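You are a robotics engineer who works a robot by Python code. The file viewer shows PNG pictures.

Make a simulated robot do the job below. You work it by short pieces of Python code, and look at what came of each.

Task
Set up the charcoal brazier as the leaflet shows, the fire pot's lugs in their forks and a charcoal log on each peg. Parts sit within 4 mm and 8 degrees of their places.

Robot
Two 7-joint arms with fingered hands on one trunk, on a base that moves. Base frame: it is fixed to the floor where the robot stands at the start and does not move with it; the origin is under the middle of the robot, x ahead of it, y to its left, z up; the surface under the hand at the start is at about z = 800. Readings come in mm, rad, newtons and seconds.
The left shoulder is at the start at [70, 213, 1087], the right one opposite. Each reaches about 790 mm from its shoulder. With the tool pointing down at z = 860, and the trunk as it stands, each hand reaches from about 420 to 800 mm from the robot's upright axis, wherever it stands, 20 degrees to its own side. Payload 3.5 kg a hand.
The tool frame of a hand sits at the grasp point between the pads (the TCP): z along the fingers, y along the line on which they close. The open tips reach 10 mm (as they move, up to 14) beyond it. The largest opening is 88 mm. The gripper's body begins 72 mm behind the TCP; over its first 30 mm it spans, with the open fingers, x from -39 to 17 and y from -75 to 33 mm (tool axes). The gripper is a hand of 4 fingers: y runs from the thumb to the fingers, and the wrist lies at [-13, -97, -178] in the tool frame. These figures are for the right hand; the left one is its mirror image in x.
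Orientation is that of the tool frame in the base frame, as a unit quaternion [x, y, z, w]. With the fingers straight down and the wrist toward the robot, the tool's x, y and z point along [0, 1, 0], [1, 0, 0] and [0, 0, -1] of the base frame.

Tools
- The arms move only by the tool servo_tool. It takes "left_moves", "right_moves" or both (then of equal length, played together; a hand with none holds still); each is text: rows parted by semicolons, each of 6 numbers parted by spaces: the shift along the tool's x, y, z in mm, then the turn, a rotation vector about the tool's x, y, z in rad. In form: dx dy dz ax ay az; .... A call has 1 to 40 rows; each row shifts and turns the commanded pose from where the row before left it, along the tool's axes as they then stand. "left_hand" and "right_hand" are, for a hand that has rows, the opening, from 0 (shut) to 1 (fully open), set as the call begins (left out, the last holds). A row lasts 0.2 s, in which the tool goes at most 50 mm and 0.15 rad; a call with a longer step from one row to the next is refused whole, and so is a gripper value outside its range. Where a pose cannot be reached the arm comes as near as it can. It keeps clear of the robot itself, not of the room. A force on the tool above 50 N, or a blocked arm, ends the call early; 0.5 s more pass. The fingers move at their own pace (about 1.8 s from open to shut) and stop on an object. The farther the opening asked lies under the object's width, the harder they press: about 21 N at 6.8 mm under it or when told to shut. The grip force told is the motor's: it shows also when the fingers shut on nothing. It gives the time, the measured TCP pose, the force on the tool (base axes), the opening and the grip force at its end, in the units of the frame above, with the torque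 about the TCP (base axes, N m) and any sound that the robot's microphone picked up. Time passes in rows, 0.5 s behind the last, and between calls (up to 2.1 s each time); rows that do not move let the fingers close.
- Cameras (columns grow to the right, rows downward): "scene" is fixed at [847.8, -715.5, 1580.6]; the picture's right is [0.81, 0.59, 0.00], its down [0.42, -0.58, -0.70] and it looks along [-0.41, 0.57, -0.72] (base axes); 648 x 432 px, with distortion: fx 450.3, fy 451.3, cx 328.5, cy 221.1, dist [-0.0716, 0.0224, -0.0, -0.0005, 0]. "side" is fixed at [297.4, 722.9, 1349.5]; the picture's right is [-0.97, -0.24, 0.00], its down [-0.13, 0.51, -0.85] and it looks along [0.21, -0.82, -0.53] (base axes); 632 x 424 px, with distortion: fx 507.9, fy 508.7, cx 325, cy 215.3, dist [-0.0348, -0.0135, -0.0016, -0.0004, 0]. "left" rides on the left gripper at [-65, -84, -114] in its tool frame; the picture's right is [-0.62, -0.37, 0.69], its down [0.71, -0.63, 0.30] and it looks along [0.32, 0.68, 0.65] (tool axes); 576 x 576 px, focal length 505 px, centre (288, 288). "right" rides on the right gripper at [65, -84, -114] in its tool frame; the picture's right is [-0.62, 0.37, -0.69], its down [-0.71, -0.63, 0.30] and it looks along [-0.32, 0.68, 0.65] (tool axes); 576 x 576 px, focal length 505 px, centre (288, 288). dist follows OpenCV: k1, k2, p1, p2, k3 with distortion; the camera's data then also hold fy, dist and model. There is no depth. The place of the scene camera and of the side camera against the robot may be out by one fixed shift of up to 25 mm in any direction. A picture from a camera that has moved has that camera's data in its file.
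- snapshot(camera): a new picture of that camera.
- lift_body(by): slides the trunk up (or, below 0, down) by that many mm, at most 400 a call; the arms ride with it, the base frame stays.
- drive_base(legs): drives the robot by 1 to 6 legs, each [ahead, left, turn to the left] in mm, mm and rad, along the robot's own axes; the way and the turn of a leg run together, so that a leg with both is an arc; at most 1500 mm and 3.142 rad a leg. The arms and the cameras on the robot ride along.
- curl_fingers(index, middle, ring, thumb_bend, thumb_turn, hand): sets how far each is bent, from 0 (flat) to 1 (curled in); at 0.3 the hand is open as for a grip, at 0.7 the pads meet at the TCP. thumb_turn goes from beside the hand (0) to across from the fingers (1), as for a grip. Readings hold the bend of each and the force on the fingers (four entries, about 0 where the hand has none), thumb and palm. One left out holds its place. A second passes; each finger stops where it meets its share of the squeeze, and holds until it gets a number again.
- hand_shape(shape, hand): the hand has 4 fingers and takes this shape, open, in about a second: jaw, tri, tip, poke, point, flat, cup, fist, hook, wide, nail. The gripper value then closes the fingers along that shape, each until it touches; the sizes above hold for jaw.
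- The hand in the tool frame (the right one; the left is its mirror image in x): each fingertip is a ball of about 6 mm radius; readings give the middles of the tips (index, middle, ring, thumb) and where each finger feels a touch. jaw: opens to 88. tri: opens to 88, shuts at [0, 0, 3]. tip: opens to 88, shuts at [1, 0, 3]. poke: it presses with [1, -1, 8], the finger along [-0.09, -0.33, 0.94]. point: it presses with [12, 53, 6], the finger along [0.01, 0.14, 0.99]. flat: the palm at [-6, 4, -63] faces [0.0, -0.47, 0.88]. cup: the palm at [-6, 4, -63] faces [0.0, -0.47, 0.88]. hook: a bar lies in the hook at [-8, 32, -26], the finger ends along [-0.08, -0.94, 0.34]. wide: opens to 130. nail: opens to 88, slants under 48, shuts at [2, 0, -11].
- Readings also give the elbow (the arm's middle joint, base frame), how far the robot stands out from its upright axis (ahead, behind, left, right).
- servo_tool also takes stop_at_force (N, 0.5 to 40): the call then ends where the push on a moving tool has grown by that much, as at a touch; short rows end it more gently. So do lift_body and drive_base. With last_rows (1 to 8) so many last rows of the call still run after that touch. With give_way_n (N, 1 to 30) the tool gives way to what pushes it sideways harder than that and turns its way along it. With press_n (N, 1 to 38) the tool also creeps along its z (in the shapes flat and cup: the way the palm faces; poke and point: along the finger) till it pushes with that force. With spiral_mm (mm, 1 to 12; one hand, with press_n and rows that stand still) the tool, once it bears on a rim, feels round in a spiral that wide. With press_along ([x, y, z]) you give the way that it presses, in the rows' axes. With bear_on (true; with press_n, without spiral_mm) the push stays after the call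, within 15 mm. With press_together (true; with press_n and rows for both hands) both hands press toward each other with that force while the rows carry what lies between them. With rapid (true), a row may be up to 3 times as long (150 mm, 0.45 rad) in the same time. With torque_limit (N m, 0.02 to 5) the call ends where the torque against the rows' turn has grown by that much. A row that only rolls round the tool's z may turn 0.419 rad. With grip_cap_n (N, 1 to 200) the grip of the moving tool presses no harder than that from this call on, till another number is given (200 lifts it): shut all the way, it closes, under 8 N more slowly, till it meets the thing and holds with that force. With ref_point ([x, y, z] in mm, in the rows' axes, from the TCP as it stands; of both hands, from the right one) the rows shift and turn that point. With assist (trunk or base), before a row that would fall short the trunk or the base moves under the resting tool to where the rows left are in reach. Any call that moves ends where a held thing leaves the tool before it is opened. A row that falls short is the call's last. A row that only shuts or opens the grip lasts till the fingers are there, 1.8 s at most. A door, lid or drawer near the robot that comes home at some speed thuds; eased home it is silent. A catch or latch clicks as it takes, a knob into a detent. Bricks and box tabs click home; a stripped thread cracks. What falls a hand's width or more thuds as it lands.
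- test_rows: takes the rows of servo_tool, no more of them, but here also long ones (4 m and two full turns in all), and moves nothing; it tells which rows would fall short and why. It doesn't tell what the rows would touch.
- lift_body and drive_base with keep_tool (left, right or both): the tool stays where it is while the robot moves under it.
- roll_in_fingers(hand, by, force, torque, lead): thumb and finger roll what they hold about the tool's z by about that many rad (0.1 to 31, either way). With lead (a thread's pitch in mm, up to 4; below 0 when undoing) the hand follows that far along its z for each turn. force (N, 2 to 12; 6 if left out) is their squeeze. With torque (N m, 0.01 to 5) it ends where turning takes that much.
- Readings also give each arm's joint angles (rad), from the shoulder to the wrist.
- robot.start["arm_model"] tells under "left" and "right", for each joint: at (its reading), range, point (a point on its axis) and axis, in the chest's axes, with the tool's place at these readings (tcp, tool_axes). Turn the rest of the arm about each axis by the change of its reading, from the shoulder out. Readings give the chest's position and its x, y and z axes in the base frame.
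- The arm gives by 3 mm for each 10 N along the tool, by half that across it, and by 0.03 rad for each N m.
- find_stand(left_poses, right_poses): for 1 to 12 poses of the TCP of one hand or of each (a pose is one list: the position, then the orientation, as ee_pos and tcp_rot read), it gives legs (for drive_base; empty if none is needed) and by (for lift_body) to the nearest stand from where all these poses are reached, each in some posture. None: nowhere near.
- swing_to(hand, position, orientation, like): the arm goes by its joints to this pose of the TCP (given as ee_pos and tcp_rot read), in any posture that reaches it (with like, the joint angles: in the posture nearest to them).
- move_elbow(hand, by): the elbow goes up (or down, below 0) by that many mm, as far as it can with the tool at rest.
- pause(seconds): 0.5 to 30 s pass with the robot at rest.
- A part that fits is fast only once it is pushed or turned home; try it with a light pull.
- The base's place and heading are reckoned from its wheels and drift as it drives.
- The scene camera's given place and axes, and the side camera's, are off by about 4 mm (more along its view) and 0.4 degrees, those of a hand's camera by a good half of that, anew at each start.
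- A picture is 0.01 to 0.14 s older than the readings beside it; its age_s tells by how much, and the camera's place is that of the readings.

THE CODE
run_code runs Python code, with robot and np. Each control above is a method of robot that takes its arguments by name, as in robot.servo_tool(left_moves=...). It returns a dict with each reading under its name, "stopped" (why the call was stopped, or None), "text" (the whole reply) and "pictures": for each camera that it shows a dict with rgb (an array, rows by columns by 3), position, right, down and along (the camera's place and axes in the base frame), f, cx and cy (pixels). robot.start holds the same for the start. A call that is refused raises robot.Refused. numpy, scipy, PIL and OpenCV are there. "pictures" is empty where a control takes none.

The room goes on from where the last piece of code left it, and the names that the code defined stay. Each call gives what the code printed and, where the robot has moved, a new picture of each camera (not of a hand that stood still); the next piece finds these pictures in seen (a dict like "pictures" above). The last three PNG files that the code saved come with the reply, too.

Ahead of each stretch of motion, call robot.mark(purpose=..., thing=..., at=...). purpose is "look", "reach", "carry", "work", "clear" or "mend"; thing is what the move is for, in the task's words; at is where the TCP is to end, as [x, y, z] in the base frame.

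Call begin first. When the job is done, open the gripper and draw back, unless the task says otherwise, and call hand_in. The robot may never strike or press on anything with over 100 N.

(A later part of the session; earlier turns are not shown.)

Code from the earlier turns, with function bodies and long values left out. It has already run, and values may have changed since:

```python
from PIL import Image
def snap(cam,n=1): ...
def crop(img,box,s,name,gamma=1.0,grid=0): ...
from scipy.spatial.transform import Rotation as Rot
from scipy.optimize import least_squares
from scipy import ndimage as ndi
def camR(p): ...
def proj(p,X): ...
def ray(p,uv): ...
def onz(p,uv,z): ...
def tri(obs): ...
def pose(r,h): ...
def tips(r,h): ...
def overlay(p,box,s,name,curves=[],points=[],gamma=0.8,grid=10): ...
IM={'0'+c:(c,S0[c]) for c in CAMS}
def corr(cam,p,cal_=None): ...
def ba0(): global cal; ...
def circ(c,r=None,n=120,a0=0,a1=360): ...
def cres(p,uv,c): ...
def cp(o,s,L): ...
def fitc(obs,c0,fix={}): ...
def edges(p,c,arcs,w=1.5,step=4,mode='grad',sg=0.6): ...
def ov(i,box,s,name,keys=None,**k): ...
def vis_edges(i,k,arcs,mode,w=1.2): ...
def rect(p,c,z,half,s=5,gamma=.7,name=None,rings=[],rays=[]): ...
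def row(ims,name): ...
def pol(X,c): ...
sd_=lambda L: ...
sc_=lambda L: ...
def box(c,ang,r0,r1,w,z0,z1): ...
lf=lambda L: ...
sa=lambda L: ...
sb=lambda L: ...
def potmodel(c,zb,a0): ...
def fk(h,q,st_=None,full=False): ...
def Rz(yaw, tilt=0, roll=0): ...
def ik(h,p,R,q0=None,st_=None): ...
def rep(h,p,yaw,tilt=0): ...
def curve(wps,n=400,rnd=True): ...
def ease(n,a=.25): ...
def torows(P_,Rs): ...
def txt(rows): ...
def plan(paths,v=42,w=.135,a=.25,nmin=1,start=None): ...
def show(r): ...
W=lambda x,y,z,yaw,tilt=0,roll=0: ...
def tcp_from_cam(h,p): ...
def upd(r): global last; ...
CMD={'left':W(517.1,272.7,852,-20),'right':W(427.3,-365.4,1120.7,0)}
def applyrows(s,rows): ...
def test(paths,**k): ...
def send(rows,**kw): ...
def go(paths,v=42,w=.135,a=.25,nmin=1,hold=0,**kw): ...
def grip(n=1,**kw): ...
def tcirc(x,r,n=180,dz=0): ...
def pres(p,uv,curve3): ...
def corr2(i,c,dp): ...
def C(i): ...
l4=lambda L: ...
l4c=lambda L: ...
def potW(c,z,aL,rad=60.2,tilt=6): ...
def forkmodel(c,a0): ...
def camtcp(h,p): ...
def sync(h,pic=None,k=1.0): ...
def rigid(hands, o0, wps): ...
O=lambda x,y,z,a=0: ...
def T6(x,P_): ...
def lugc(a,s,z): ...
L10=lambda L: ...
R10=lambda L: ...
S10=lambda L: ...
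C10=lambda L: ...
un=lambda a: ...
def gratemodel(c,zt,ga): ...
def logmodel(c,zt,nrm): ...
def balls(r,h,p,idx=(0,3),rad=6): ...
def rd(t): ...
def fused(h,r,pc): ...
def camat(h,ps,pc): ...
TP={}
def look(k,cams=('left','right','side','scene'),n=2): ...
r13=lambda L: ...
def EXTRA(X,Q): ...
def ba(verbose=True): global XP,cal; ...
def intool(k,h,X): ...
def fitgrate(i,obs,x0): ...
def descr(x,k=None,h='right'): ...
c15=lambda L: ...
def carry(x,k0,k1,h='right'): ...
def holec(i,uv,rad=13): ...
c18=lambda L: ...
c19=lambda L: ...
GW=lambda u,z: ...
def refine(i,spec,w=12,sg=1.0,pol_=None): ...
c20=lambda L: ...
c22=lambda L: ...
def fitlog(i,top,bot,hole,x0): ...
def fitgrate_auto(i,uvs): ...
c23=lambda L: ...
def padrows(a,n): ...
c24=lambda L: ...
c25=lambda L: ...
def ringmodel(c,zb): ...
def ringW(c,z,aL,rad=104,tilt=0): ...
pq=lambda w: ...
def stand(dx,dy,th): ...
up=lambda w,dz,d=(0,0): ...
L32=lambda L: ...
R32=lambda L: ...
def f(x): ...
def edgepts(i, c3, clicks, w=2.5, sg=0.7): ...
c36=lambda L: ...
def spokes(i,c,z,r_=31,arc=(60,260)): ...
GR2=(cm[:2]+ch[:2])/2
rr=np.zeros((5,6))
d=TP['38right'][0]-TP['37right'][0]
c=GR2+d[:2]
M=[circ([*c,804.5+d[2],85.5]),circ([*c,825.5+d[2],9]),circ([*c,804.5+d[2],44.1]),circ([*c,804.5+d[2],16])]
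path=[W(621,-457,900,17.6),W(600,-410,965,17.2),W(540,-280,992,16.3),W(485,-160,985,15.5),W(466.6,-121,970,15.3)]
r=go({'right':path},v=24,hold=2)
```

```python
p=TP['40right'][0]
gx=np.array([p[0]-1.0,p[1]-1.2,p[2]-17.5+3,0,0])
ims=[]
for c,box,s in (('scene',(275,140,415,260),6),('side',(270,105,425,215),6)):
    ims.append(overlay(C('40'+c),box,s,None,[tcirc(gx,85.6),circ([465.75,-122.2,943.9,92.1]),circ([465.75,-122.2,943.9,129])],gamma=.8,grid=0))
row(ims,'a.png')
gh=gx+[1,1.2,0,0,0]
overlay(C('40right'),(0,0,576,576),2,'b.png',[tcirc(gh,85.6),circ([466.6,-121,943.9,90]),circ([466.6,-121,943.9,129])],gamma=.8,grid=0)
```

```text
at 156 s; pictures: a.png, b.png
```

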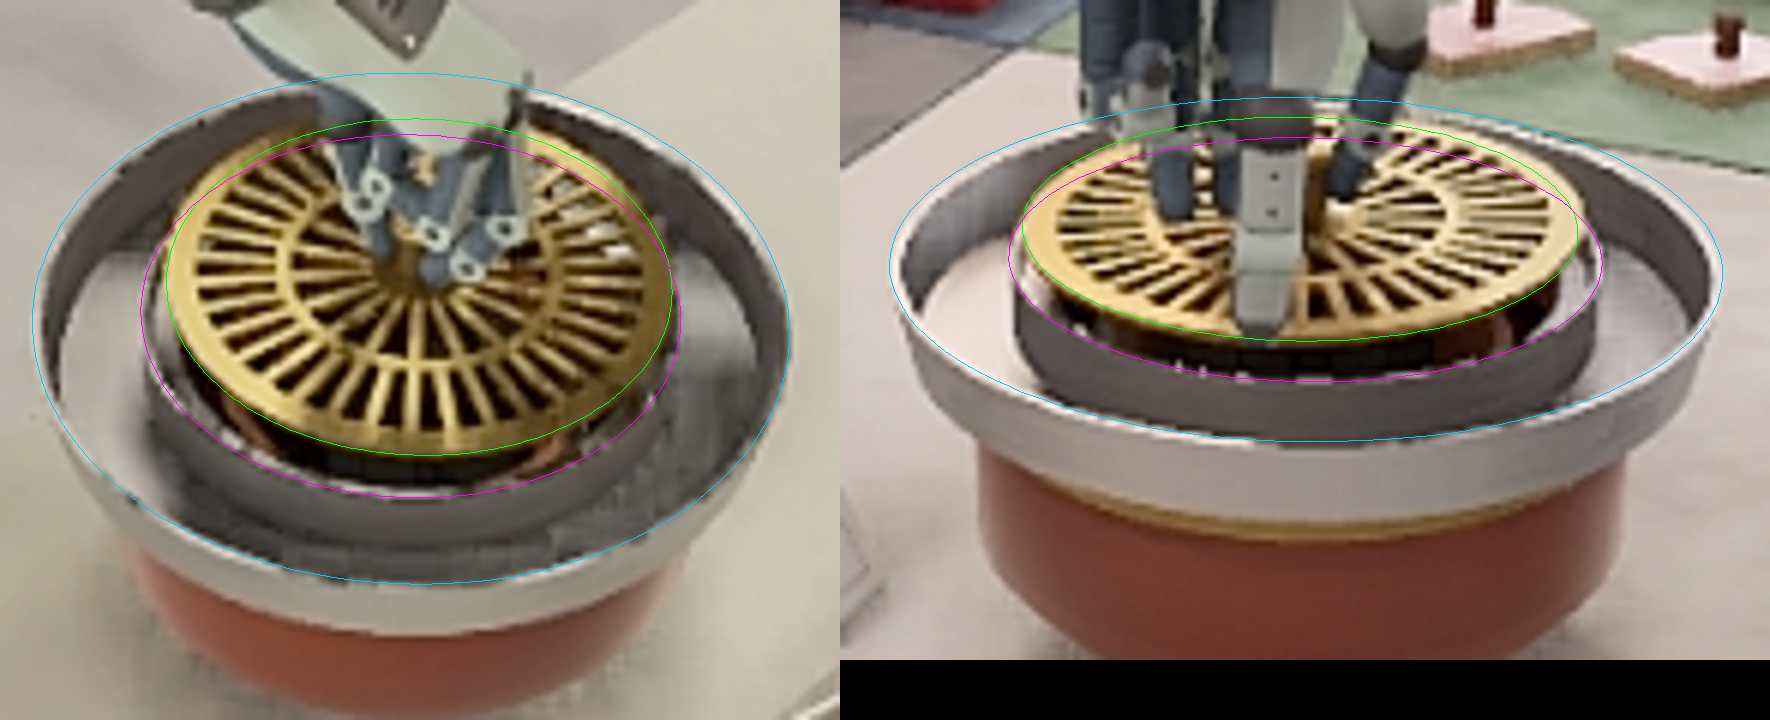

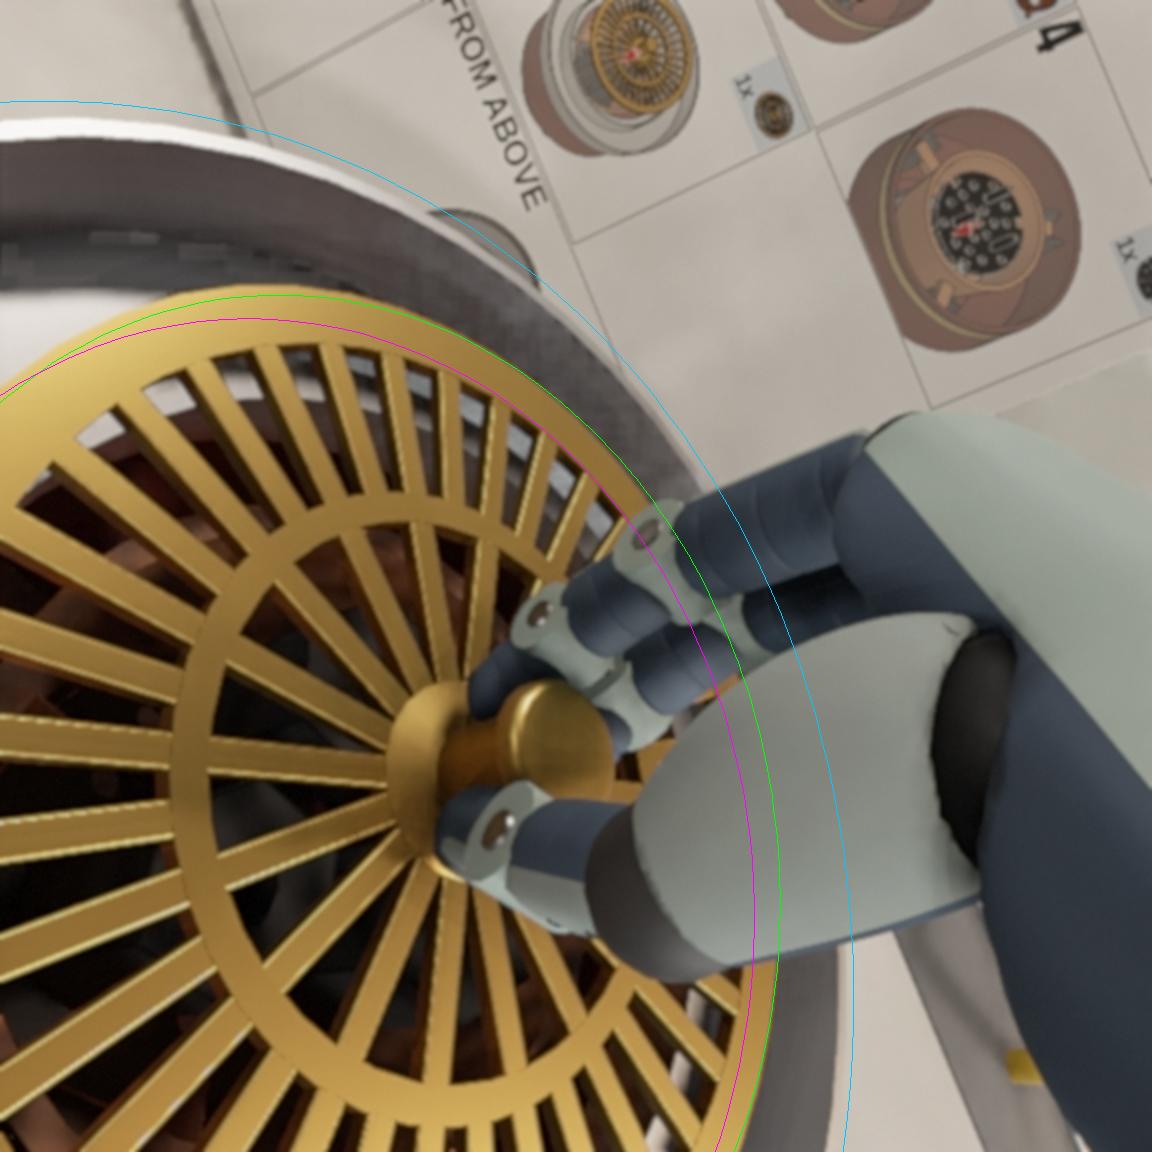

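```python
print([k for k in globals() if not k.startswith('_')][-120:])
# outer rim fit with fixed cameras
for c0 in ([465.75,-122.2,941,128.5],):
    c=np.array(c0,float)
    for it in range(3):
        obs={'40scene':edges(C('40scene'),c,[(-170,-150),(-130,30),(40,90)],w=1.5,mode='bright'),'40side':edges(C('40side'),c,[(10,200)],w=1.5,mode='bright')}
        c,e=fitc(obs,c); print(c,e,[len(v) for v in obs.values()])
rimc=c
# rim in hand camera
cl=np.array([[10,129],[60,128],[120,131],[180,137],[240,149],[300,167],[360,192],[420,222],[480,260],[530,298]])/2
X=onz(C('40right'),cl,rimc[2]); print(np.hypot(X[:,0]-466.6,X[:,1]+121),np.degrees(np.arctan2(X[:,1]+121,X[:,0]-466.6)))
overlay(C('40right'),(0,0,576,576),2,'b.png',[circ([466.6,-121,rimc[2],rimc[3]]),circ([466.6,-121,935.9,79.9]),circ([466.6,-121,935.9,90])],gamma=.8,grid=0)
```

```text
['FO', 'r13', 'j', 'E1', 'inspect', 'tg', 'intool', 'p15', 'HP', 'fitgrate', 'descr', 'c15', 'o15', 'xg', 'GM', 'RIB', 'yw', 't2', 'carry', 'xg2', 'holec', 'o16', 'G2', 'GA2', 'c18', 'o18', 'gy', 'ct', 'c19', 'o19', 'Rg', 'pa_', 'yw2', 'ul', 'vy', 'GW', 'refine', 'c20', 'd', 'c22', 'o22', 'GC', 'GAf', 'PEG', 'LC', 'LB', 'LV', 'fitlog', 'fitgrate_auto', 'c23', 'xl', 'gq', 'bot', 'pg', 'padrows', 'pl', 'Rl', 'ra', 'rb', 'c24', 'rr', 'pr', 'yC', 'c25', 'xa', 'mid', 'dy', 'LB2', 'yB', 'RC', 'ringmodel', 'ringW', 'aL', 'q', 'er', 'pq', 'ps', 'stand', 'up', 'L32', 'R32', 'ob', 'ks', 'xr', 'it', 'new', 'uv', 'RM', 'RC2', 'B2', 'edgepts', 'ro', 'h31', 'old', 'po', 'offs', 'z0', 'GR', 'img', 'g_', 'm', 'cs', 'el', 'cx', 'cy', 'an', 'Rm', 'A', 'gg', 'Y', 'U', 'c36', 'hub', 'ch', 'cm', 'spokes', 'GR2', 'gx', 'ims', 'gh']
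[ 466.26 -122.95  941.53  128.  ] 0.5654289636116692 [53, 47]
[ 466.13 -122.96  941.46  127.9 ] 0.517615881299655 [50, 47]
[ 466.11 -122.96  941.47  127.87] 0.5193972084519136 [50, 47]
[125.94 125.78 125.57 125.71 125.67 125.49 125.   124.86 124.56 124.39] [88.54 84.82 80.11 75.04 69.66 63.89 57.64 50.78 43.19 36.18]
at 156 s; pictures: b.png
```

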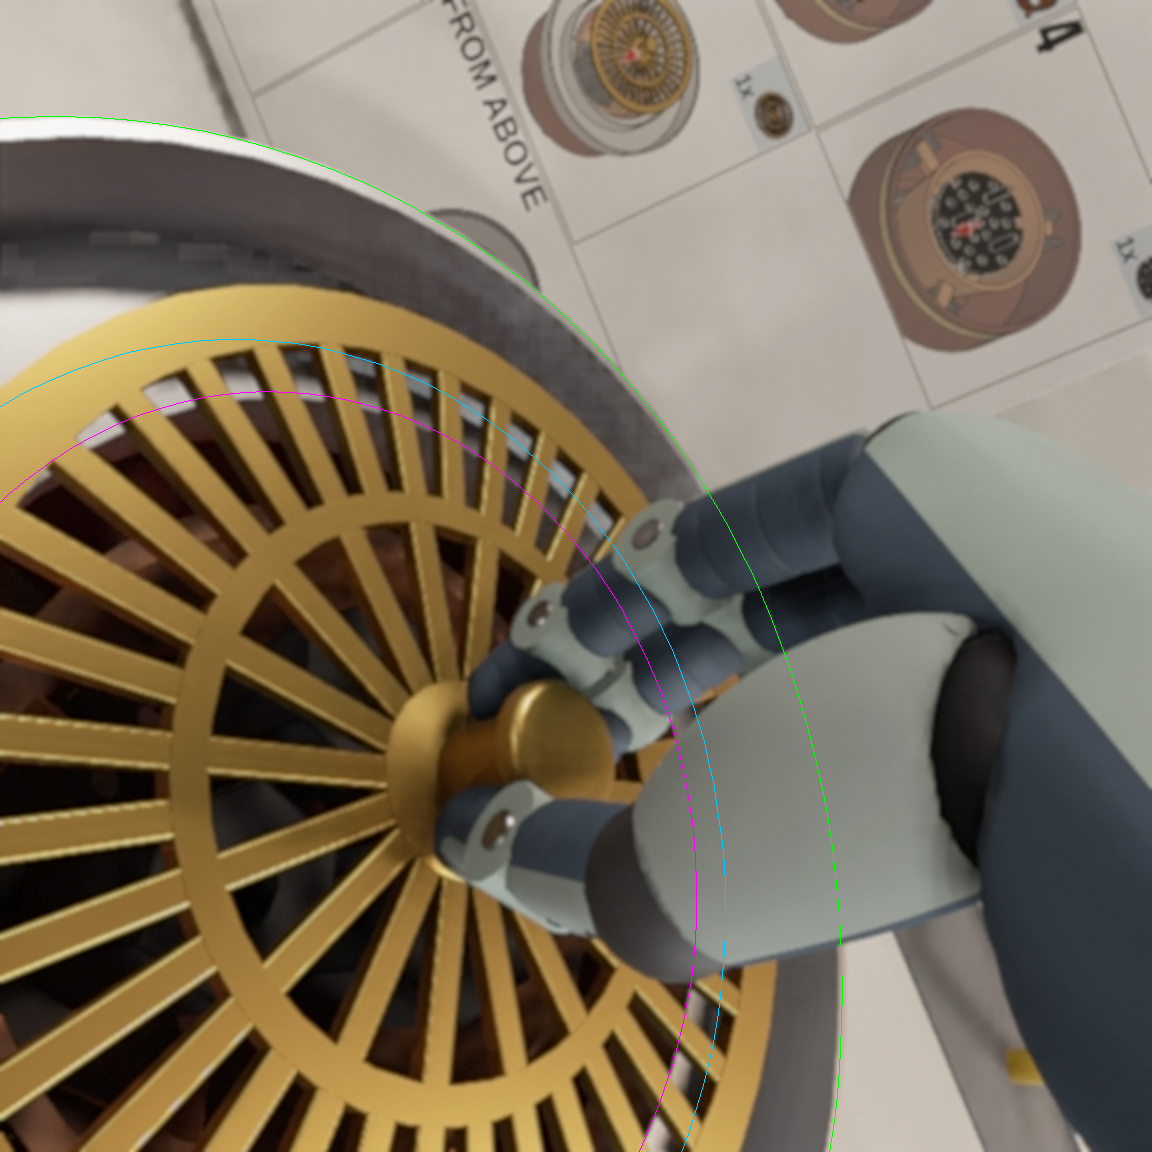

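```python
def tedges(i,x,r,arcs,w=2.0,step=5,dz=0,sg=.6):
    p=C(i); img=p['rgb'].astype(float); ch_=img[...,0]-img[...,2]; out=[]
    R=Rot.from_rotvec([x[3],x[4],0]).as_matrix(); s=np.arange(-w-2,w+2.01,.1)
    for a0,a1 in arcs:
        for a in np.radians(np.arange(a0,a1,step)):
            f=lambda a,rr=r:proj(p,(R@np.array([rr*np.cos(a),rr*np.sin(a),dz])+x[:3])[None])[0]
            q=f(a); t=f(a+1e-3)-q; t/=np.linalg.norm(t); n=np.array([t[1],-t[0]])
            if n@(f(a,r+1)-q)<0: n=-n
            if not(4<q[0]<img.shape[1]-5 and 4<q[1]<img.shape[0]-5): continue
            pr=0
            for o in(-1,0,1):
                P_=q+s[:,None]*n+o*t; pr=pr+ndi.map_coordinates(ch_,[P_[:,1],P_[:,0]],order=1)/3
            g=-ndi.gaussian_filter1d(pr,sg*10,order=1); j=np.argmax(np.where(np.abs(s)<=w,g,-1e9))
            if abs(s[j])<w-.15 and g[j]>0.8: out.append(q+s[j]*n)
    return np.array(out)
# hand camera: outer edge (far side -> top edge) and middle ring edges
x=gh.copy()
for it in range(3):
    eh=tedges('40right',x,85.6,[(25,110),(-75,-45)],w=7 if it==0 else 3,step=3)
    es=tedges('40scene',x-[.3,.5,0,0,0],85.6,[(30,90),(165,215)],w=2.5,step=4)
    ed=tedges('40side',x-[.3,.5,0,0,0],85.6,[(-45,-5),(-160,-130)],w=2.5,step=4)
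    def res(x): return np.r_[pres(C('40right'),eh,tcirc(x,85.6))*.5,pres(C('40scene'),es,tcirc(x-[.3,.5,0,0,0],85.6)),pres(C('40side'),ed,tcirc(x-[.3,.5,0,0,0],85.6))]
    s=least_squares(res,x,loss='soft_l1',f_scale=.4,x_scale=[1,1,1,.01,.01]); x=s.x; print(x[:3],np.degrees(x[3:]),np.sqrt(np.mean(s.fun**2)),len(eh),len(es),len(ed))
g40=x
ims=[]
for c,box,sc in (('scene',(275,140,415,260),6),('side',(270,105,425,215),6)):
    ims.append(overlay(C('40'+c),box,sc,None,[tcirc(x-[.3,.5,0,0,0],85.6),tcirc(x-[.3,.5,0,0,0],85.6,dz=-3.5)],gamma=.8,grid=0))
row(ims,'a.png')
overlay(C('40right'),(0,0,576,576),2,'b.png',[tcirc(x,85.6),tcirc(x,73),tcirc(x,46),tcirc(x,41)],gamma=.8,grid=0)
print(spokes('40right',x,x[2]), TP['40right'][0])
```

```text
[ 466.6  -117.72  957.99] [0.63 2.48] 0.17561222517488215 35 25 12
[ 466.77 -117.66  957.89] [0.57 2.49] 0.16123087763710478 35 28 16
[ 466.72 -117.67  957.9 ] [0.57 2.46] 0.15715197893819438 35 28 16
(np.float64(0.8504469369996834), np.float64(0.6910666985569259)) [ 467.98 -118.07  969.36]
at 156 s; pictures: a.png, b.png
```

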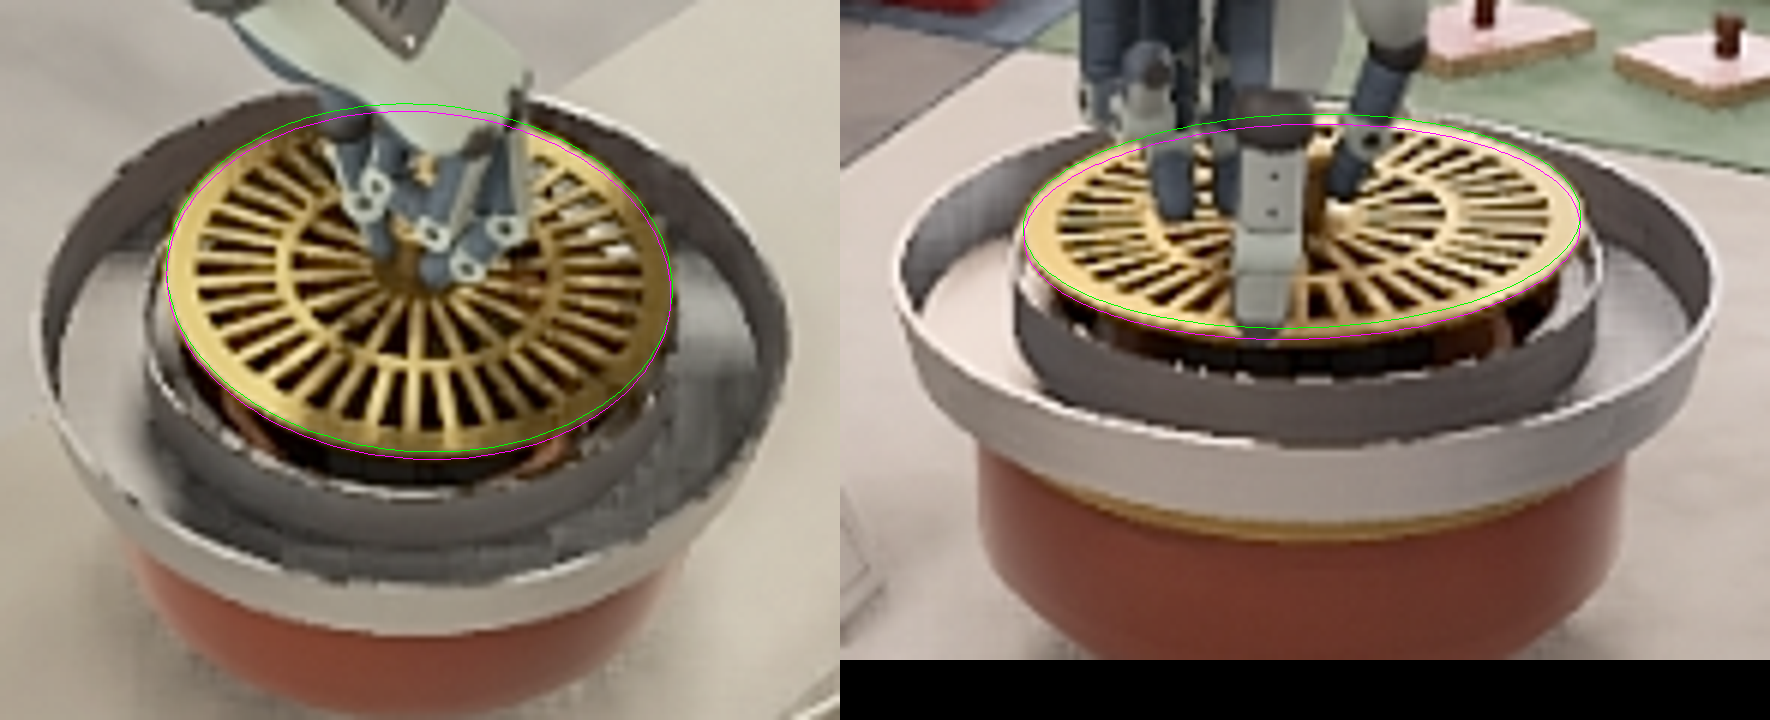

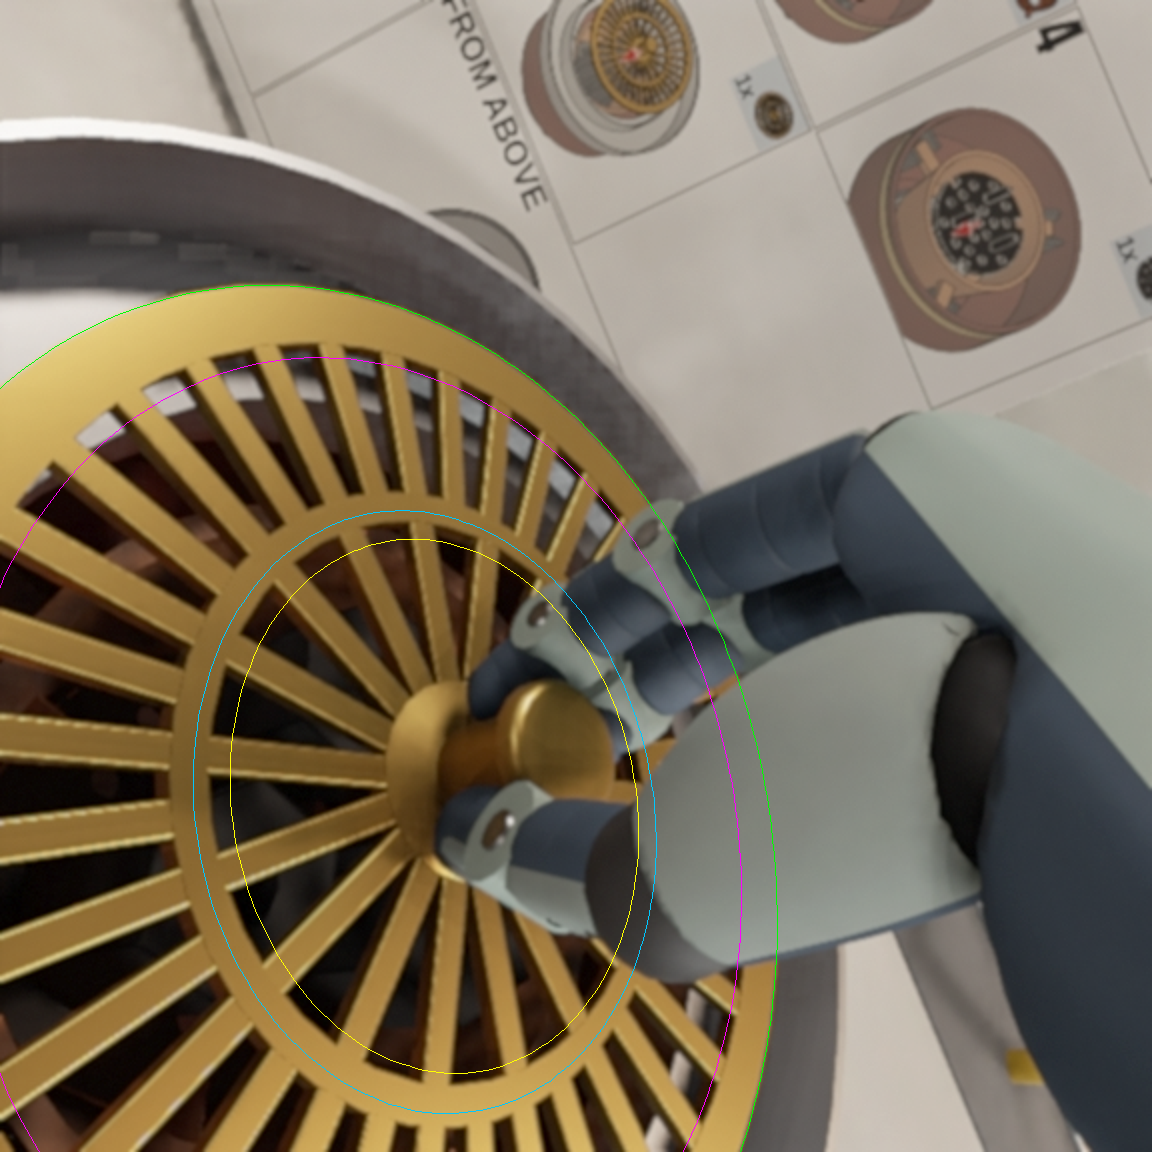

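```python
p0,R0=CMD['right']
dR=Rot.from_rotvec(np.radians([0,0,-4.3])).as_matrix()@Rot.from_rotvec(-g40[3:5].tolist()[0]*np.array([1,0,0])-g40[4]*np.array([0,1,0])).as_matrix()
off=np.array([g40[0],g40[1],g40[2]-2])-TP['40right'][0]
d=np.array([466.2,-121.9])-g40[:2]-((dR@off)-off)[:2]
print(d)
R1=dR@R0
w1=(p0+[d[0],d[1],-3],R1)
ra=plan({'right':[w1]},v=2.2,w=.035,a=0,start=CMD)['right']
rb=plan({'right':[up(w1,-19)]},v=2.6,a=0,start={'right':w1})['right']
print(len(ra),len(rb))
r=send({'right':np.r_[ra,rb]},stop_at_force=5)
print(r['text'][-400:])
look('41',('side','scene','right'))
```

```text
[-1.12 -4.14]
3 8
t 158.7 stopped stopped in row 11 (right hand): the force on the tool changed by as much as was asked; the commanded pose now lies on the row's line, as far along as the tool got
left [ 442.5   89.5 1038.9] yaw -65.2 z [0.001, 0.004, -1.0] F [0.4, 0.1, 0.5] M [-0.01, 0.0, 0.0] w 53.5 gf 0.0 [0.0, 0.1, 0.1, 0.0, 0.1, 0.0]
right [ 467.9 -121.3  952.3] yaw 11.0 z [0.041, -0.016, -0.999] F [1.0, 0.8, -1.5] M [0.0, 0.0, -0.01] w 7.9 gf 11.9 [7.3, 6.7, 0.0, 0.1, 9.8, 0.0]
stopped in row 11 (right hand): the force on the tool changed by as much as was asked; the commanded pose now lies on the row's line, as far along as the tool got
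  cmd reset right
ft (down, up): [-650.0, 190.0]
robot x, y, heading: [-0.3, -159.3, 0.005]
stands out: [510.0, 265.0, 510.0, 272.0]
chest position: [2.9, -156.2, 1085.0]
chest axes: [[1.0, -0.0022, -0.0029], [0.0022, 1.0, -0.0017], [0.0029, 0.0017, 1.0]]
stopped in row 11 (right hand): the force on the tool changed by as much as was asked; the commanded pose now lies on the row's line, as far along as the tool got
right fused [ 467.79 -121.77  952.23] -cmd [-0.11 -0.47 -0.07]
at 159 s; pictures: scene, right, side
```

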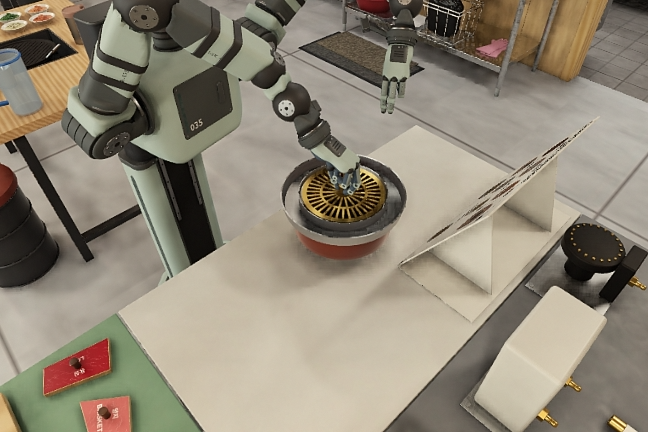

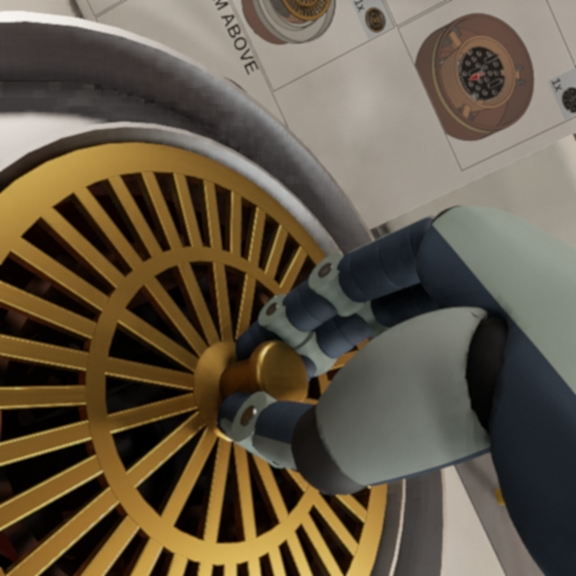

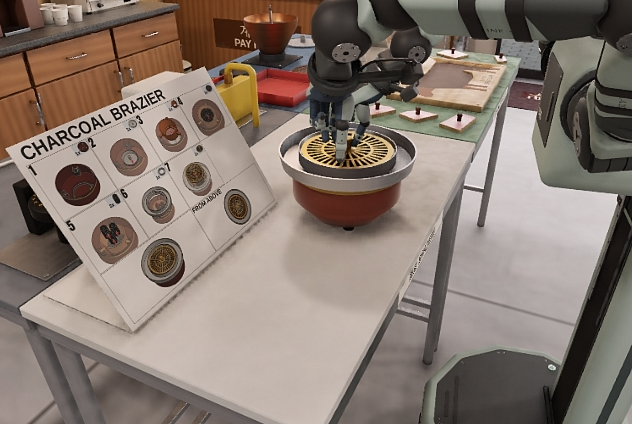

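```python
def fitgrill(k,x,hand=True,sarcs=[(30,90),(165,215)],darcs=[(-45,-5),(-160,-130)],harcs=[(25,110),(-75,-45)]):
    o=np.array([.3,.5,0,0,0])
    for it in range(3):
        eh=tedges(k+'right',x,85.6,harcs,w=7 if it==0 else 3,step=3) if hand else []
        es=tedges(k+'scene',x-o,85.6,sarcs,w=2.0,step=4)
        ed=tedges(k+'side',x-o,85.6,darcs,w=2.0,step=4)
        def res(x): return np.r_[pres(C(k+'right'),eh,tcirc(x,85.6))*.5 if hand else [],pres(C(k+'scene'),es,tcirc(x-o,85.6)),pres(C(k+'side'),ed,tcirc(x-o,85.6))]
        s=least_squares(res,x,loss='soft_l1',f_scale=.4,x_scale=[1,1,1,.01,.01]); x=s.x; print(x[:3],np.degrees(x[3:]),np.sqrt(np.mean(s.fun**2)),len(eh),len(es),len(ed))
    return x
x=fitgrill('41',np.array([467,-121.5,941,0,0.]))
g41=x
ims=[]
for c,box,sc in (('scene',(275,140,415,260),6),('side',(270,105,425,215),6)):
    ims.append(overlay(C('41'+c),box,sc,None,[],gamma=.8,grid=0))
row(ims,'a.png')
overlay(C('41right'),(0,0,576,576),2,'b.png',[tcirc(x,85.6),circ([466.1,-122,943.9,90]),circ([466.1,-122,943.9,92.1]),circ([466.1,-122,941.5,129])],gamma=.8,grid=0)
print(spokes('41right',x,x[2]), TP['41right'][0])
```

```text
[ 466.62 -121.01  940.74] [0.25 0.2 ] 0.1994688638354245 31 28 17
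[ 466.64 -121.02  940.76] [0.26 0.24] 0.20109942915818008 31 28 17
[ 466.63 -121.01  940.76] [0.26 0.24] 0.1997320408199225 31 28 17
(np.float64(12.506809601508607), np.float64(0.7184333322224585)) [ 467.79 -121.77  952.23]
at 159 s; pictures: a.png, b.png
```

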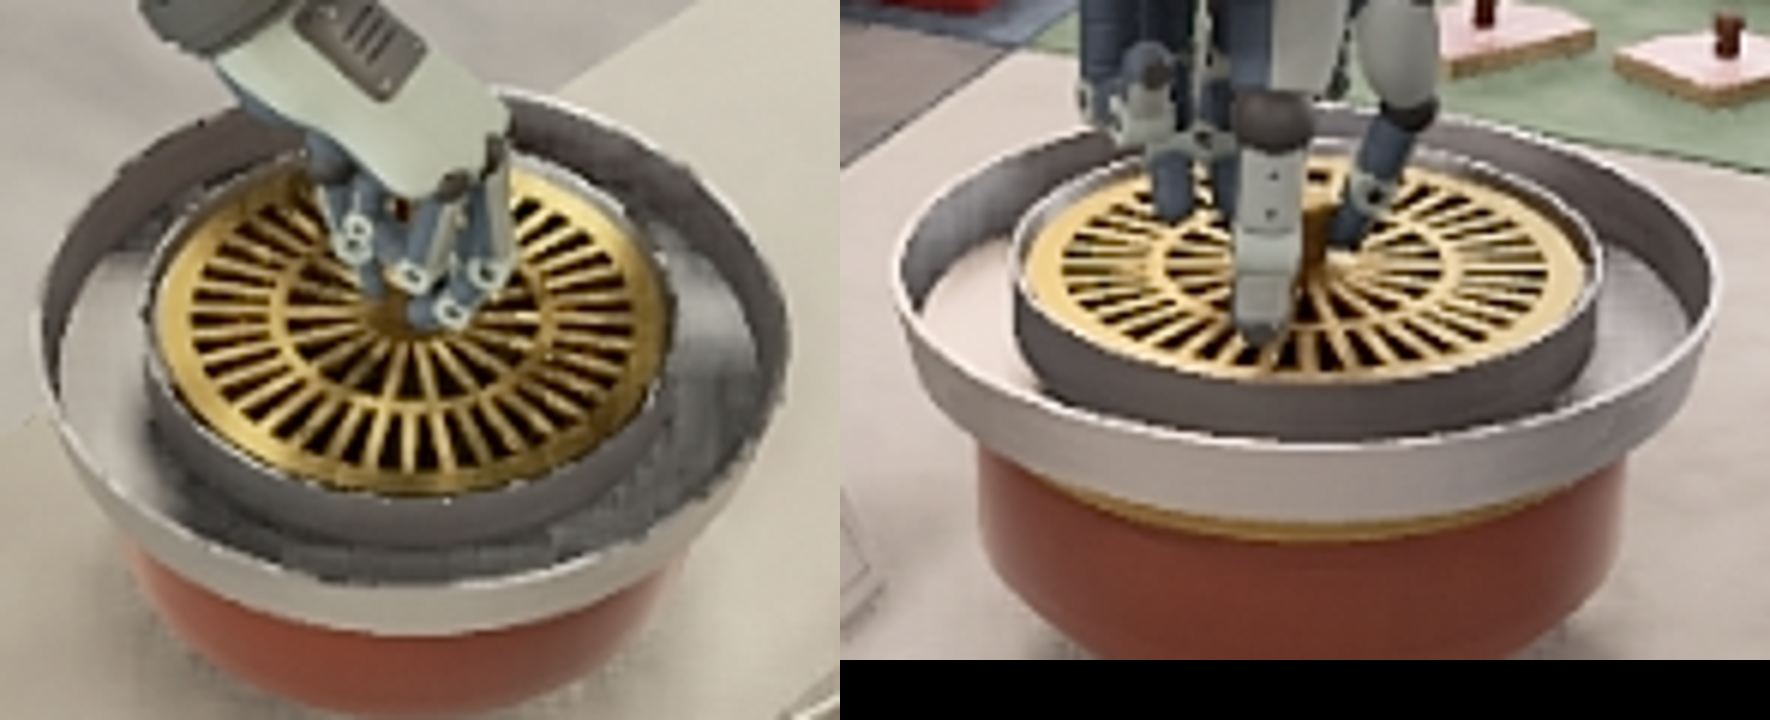

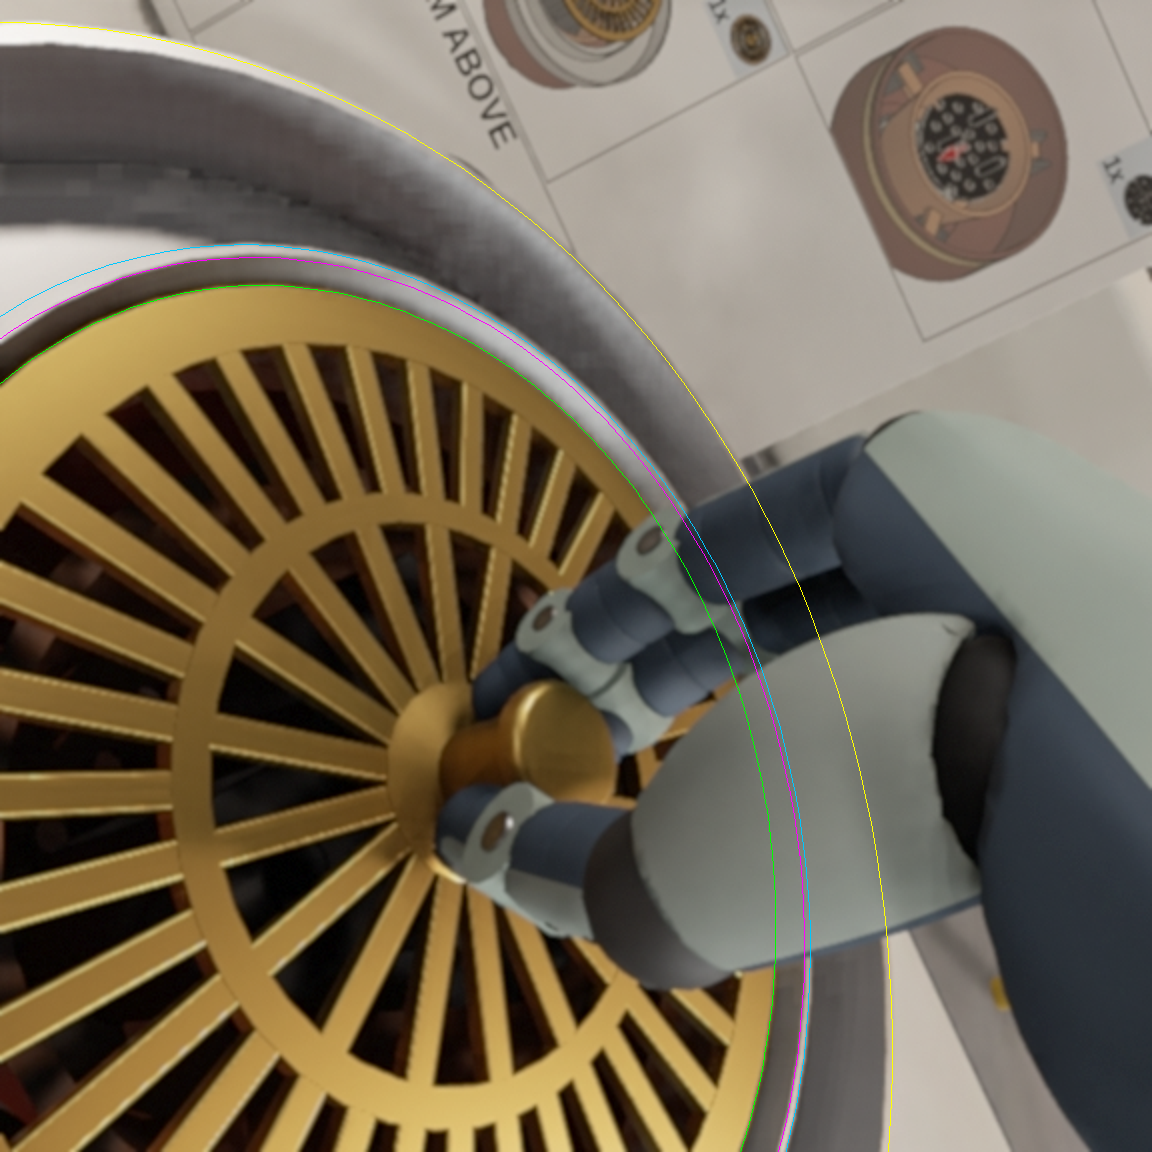

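```python
p0,R0=CMD['right']
end=W(440,-300,1045,15)
path=[up(CMD['right'],30),W(464,-135,1015,12),end]
rows=plan({'right':path},v=34,start=CMD)['right']
print(len(rows), robot.test_rows(right_moves=txt(rows))['text'][:200])
robot.mark(purpose='clear',thing='grill',at=[440,-300,1045])
r=send({'right':np.r_[np.zeros((3,6)),rows]},right_hand=0.45)
look('42',('side','scene','right','left'))
```

```text
11 every row is in reach
right fingertips at the last pose, as now bent (base frame): [[445.0, -291.0, 1041.0], [448.0, -306.0, 1042.0], [439.0, -321.0, 1100.0], [426.0, -303.0, 1043.0]]
t 163.2 stopped None
left [ 442.5   88.8 1039.4] yaw -65.2 z [0.001, 0.004, -1.0] F [-1.4, 0.0, 0.4] M [0.04, 0.02, -0.02] w 53.5 gf 0.1 [0.0, 0.0, 0.0, 0.0, 0.0, 0.1]
right [ 437.2 -300.7 1044. ] yaw 15.0 z [0.0, 0.0, -1.0] F [0.9, -0.3, 0.2] M [0.0, 0.0, 0.0] w 39.3 gf 0.0 [0.0, 0.0, 0.0, 0.0, 0.0, 0.0]
   right meas-cmd [-2.8 -0.7 -1. ] [-0.   -0.   -0.05] q [2.758, 0.67, 0.911, 2.222, 0.927, -0.187, -0.304]
right fused [ 437.12 -301.66 1044.29] -cmd [-2.88 -1.66 -0.71]
left fused [ 442.22   89.53 1038.95] -cmd [ 2.22 -0.47 -1.05]
at 163 s; pictures: scene, right, side
```

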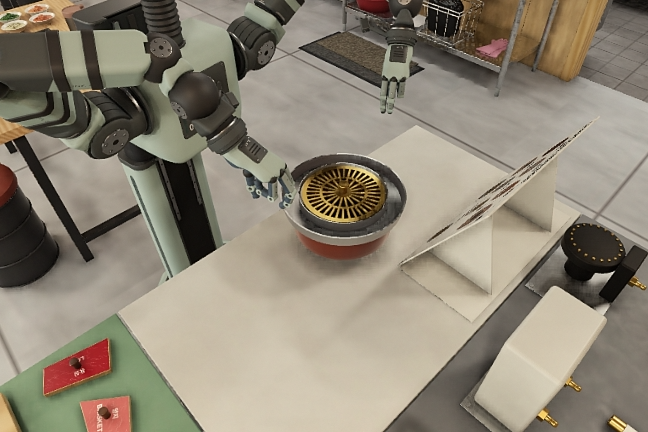

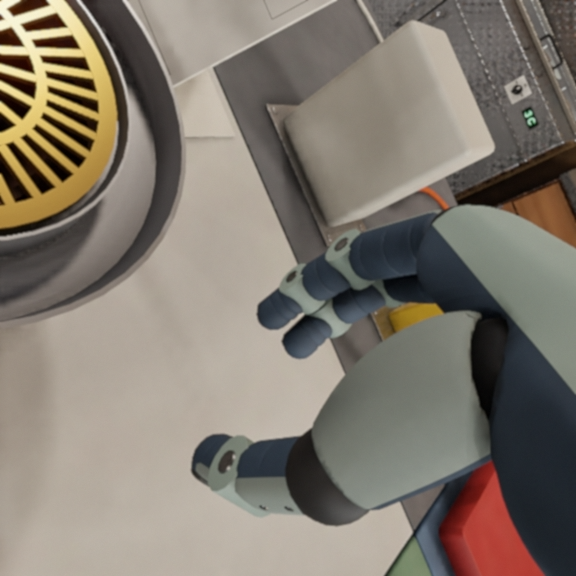

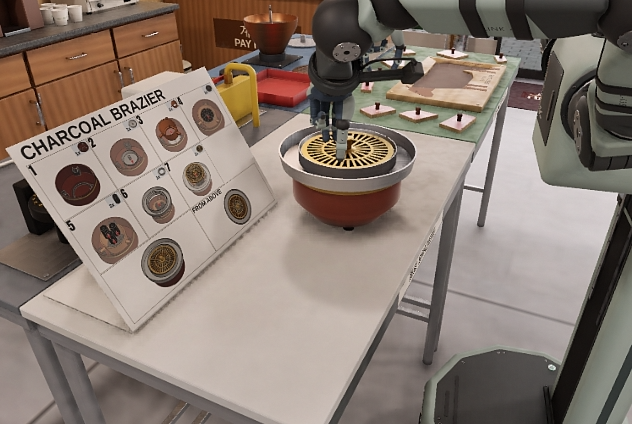

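```python
x=fitgrill('42',g41.copy(),hand=False,sarcs=[(30,215)],darcs=[(-45,-5),(-160,-110)])
c=rimc.copy()
for it in range(3):
    obs={'42scene':edges(C('42scene'),c,[(-130,30),(40,170)],w=1.5,mode='bright'),'42side':edges(C('42side'),c,[(10,200)],w=1.5,mode='bright')}
    c,e=fitc(obs,c)
print('ring',c,e,'grill-ring',x[:2]-[.3,.5]-c[:2])
ims=[]
for cam,box,sc in (('scene',(275,140,415,270),6),('side',(270,105,425,235),6)):
    ims.append(overlay(C('42'+cam),box,sc,None,[],gamma=.8,grid=0))
row(ims,'a.png')
overlay(C('42side'),(0,60,290,340),4,'b.png',[],gamma=.9,grid=0)
Image.fromarray(IM['42left'][1]['rgb'].astype(np.uint8)).save('c.png')
```

```text
[ 465.83 -120.92  940.  ] [-0.16 -0.15] 0.13843063543622944 0 41 22
[ 465.87 -120.91  939.99] [-0.19 -0.11] 0.13454453905250022 0 41 22
[ 465.94 -121.03  940.  ] [-0.12 -0.09] 0.12824774750104403 0 41 22
ring [ 465.95 -122.84  941.85  128.01] 0.45502154317557464 grill-ring [-0.32  1.31]
at 163 s; pictures: a.png, b.png, c.png
```

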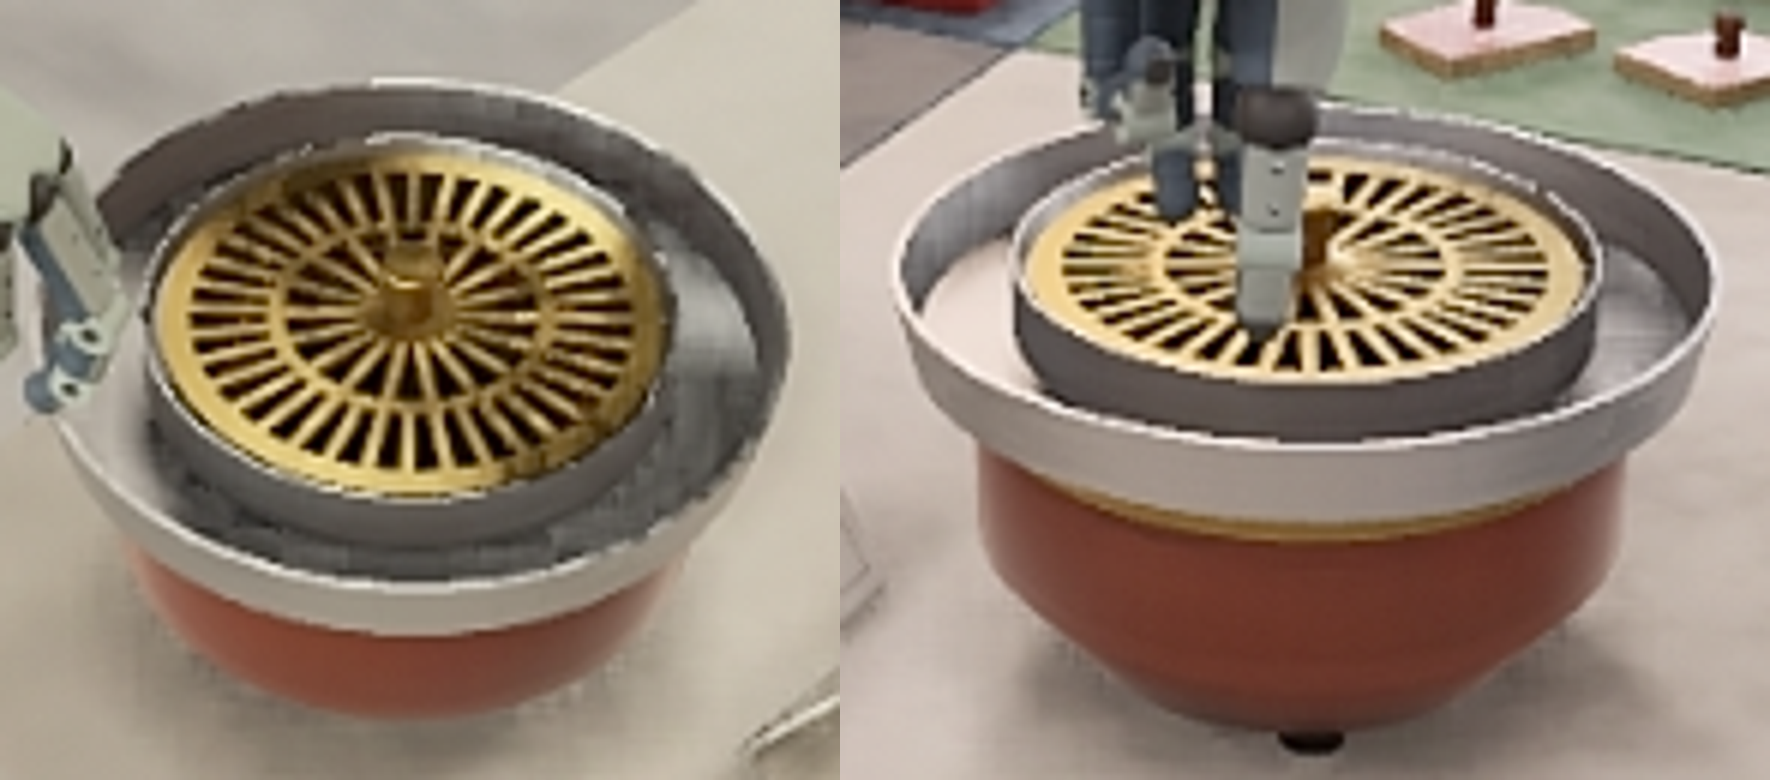

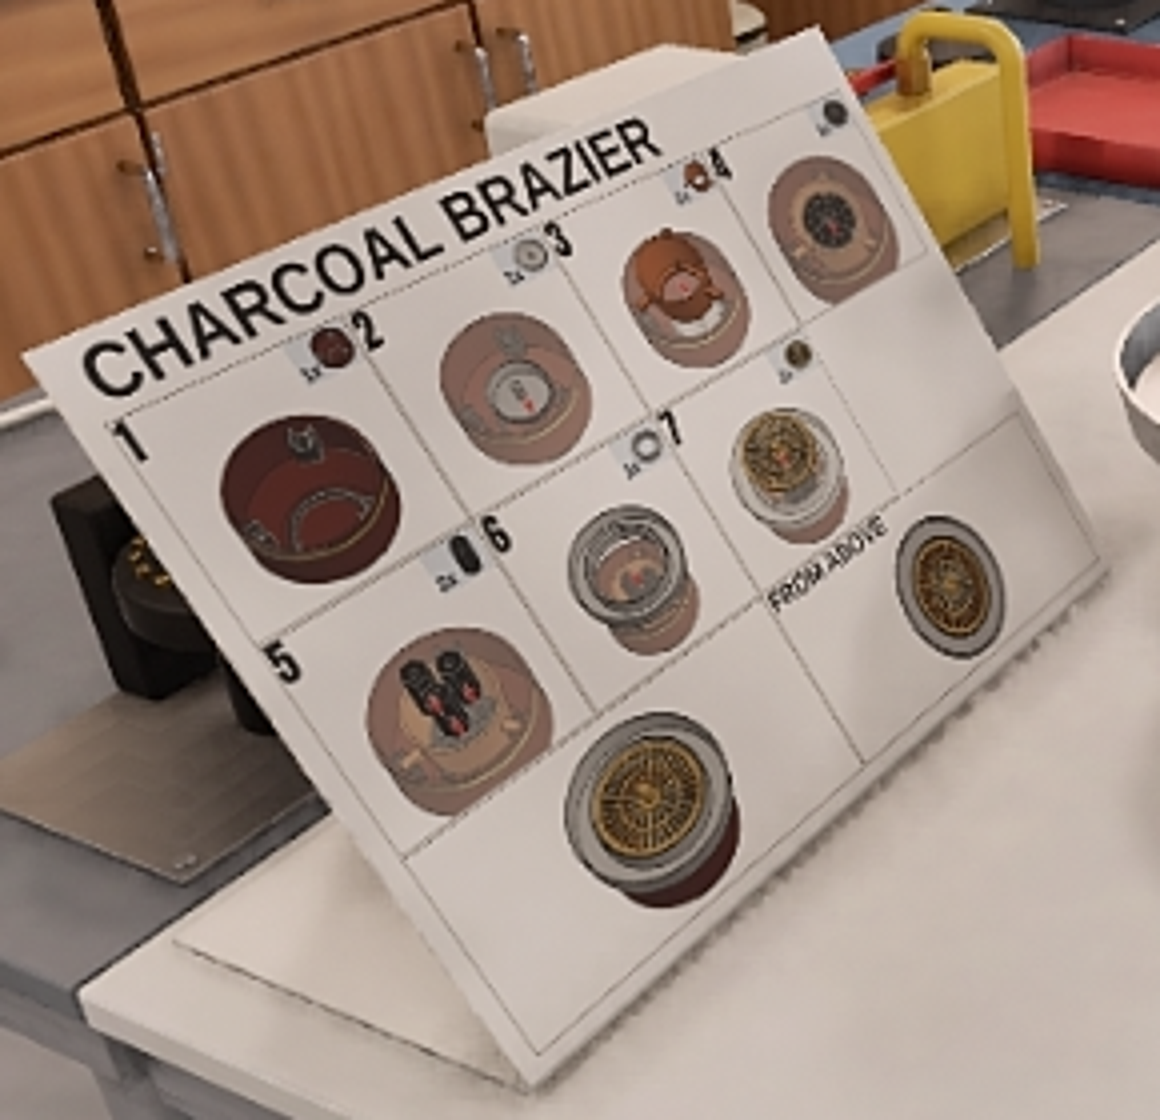

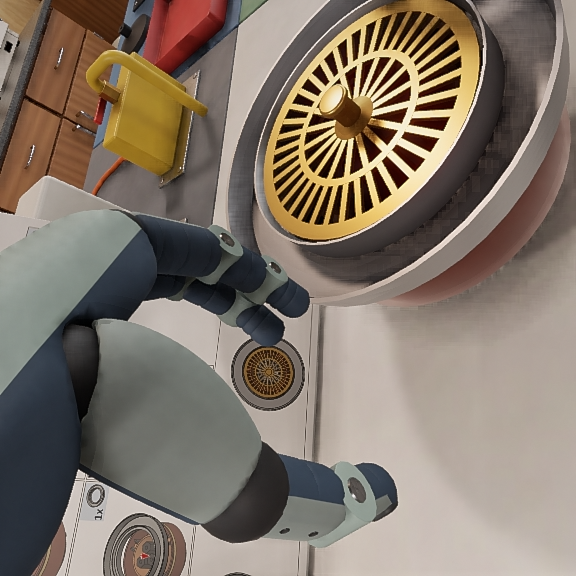

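Request:
hand_in()

```text
Handed in.
```

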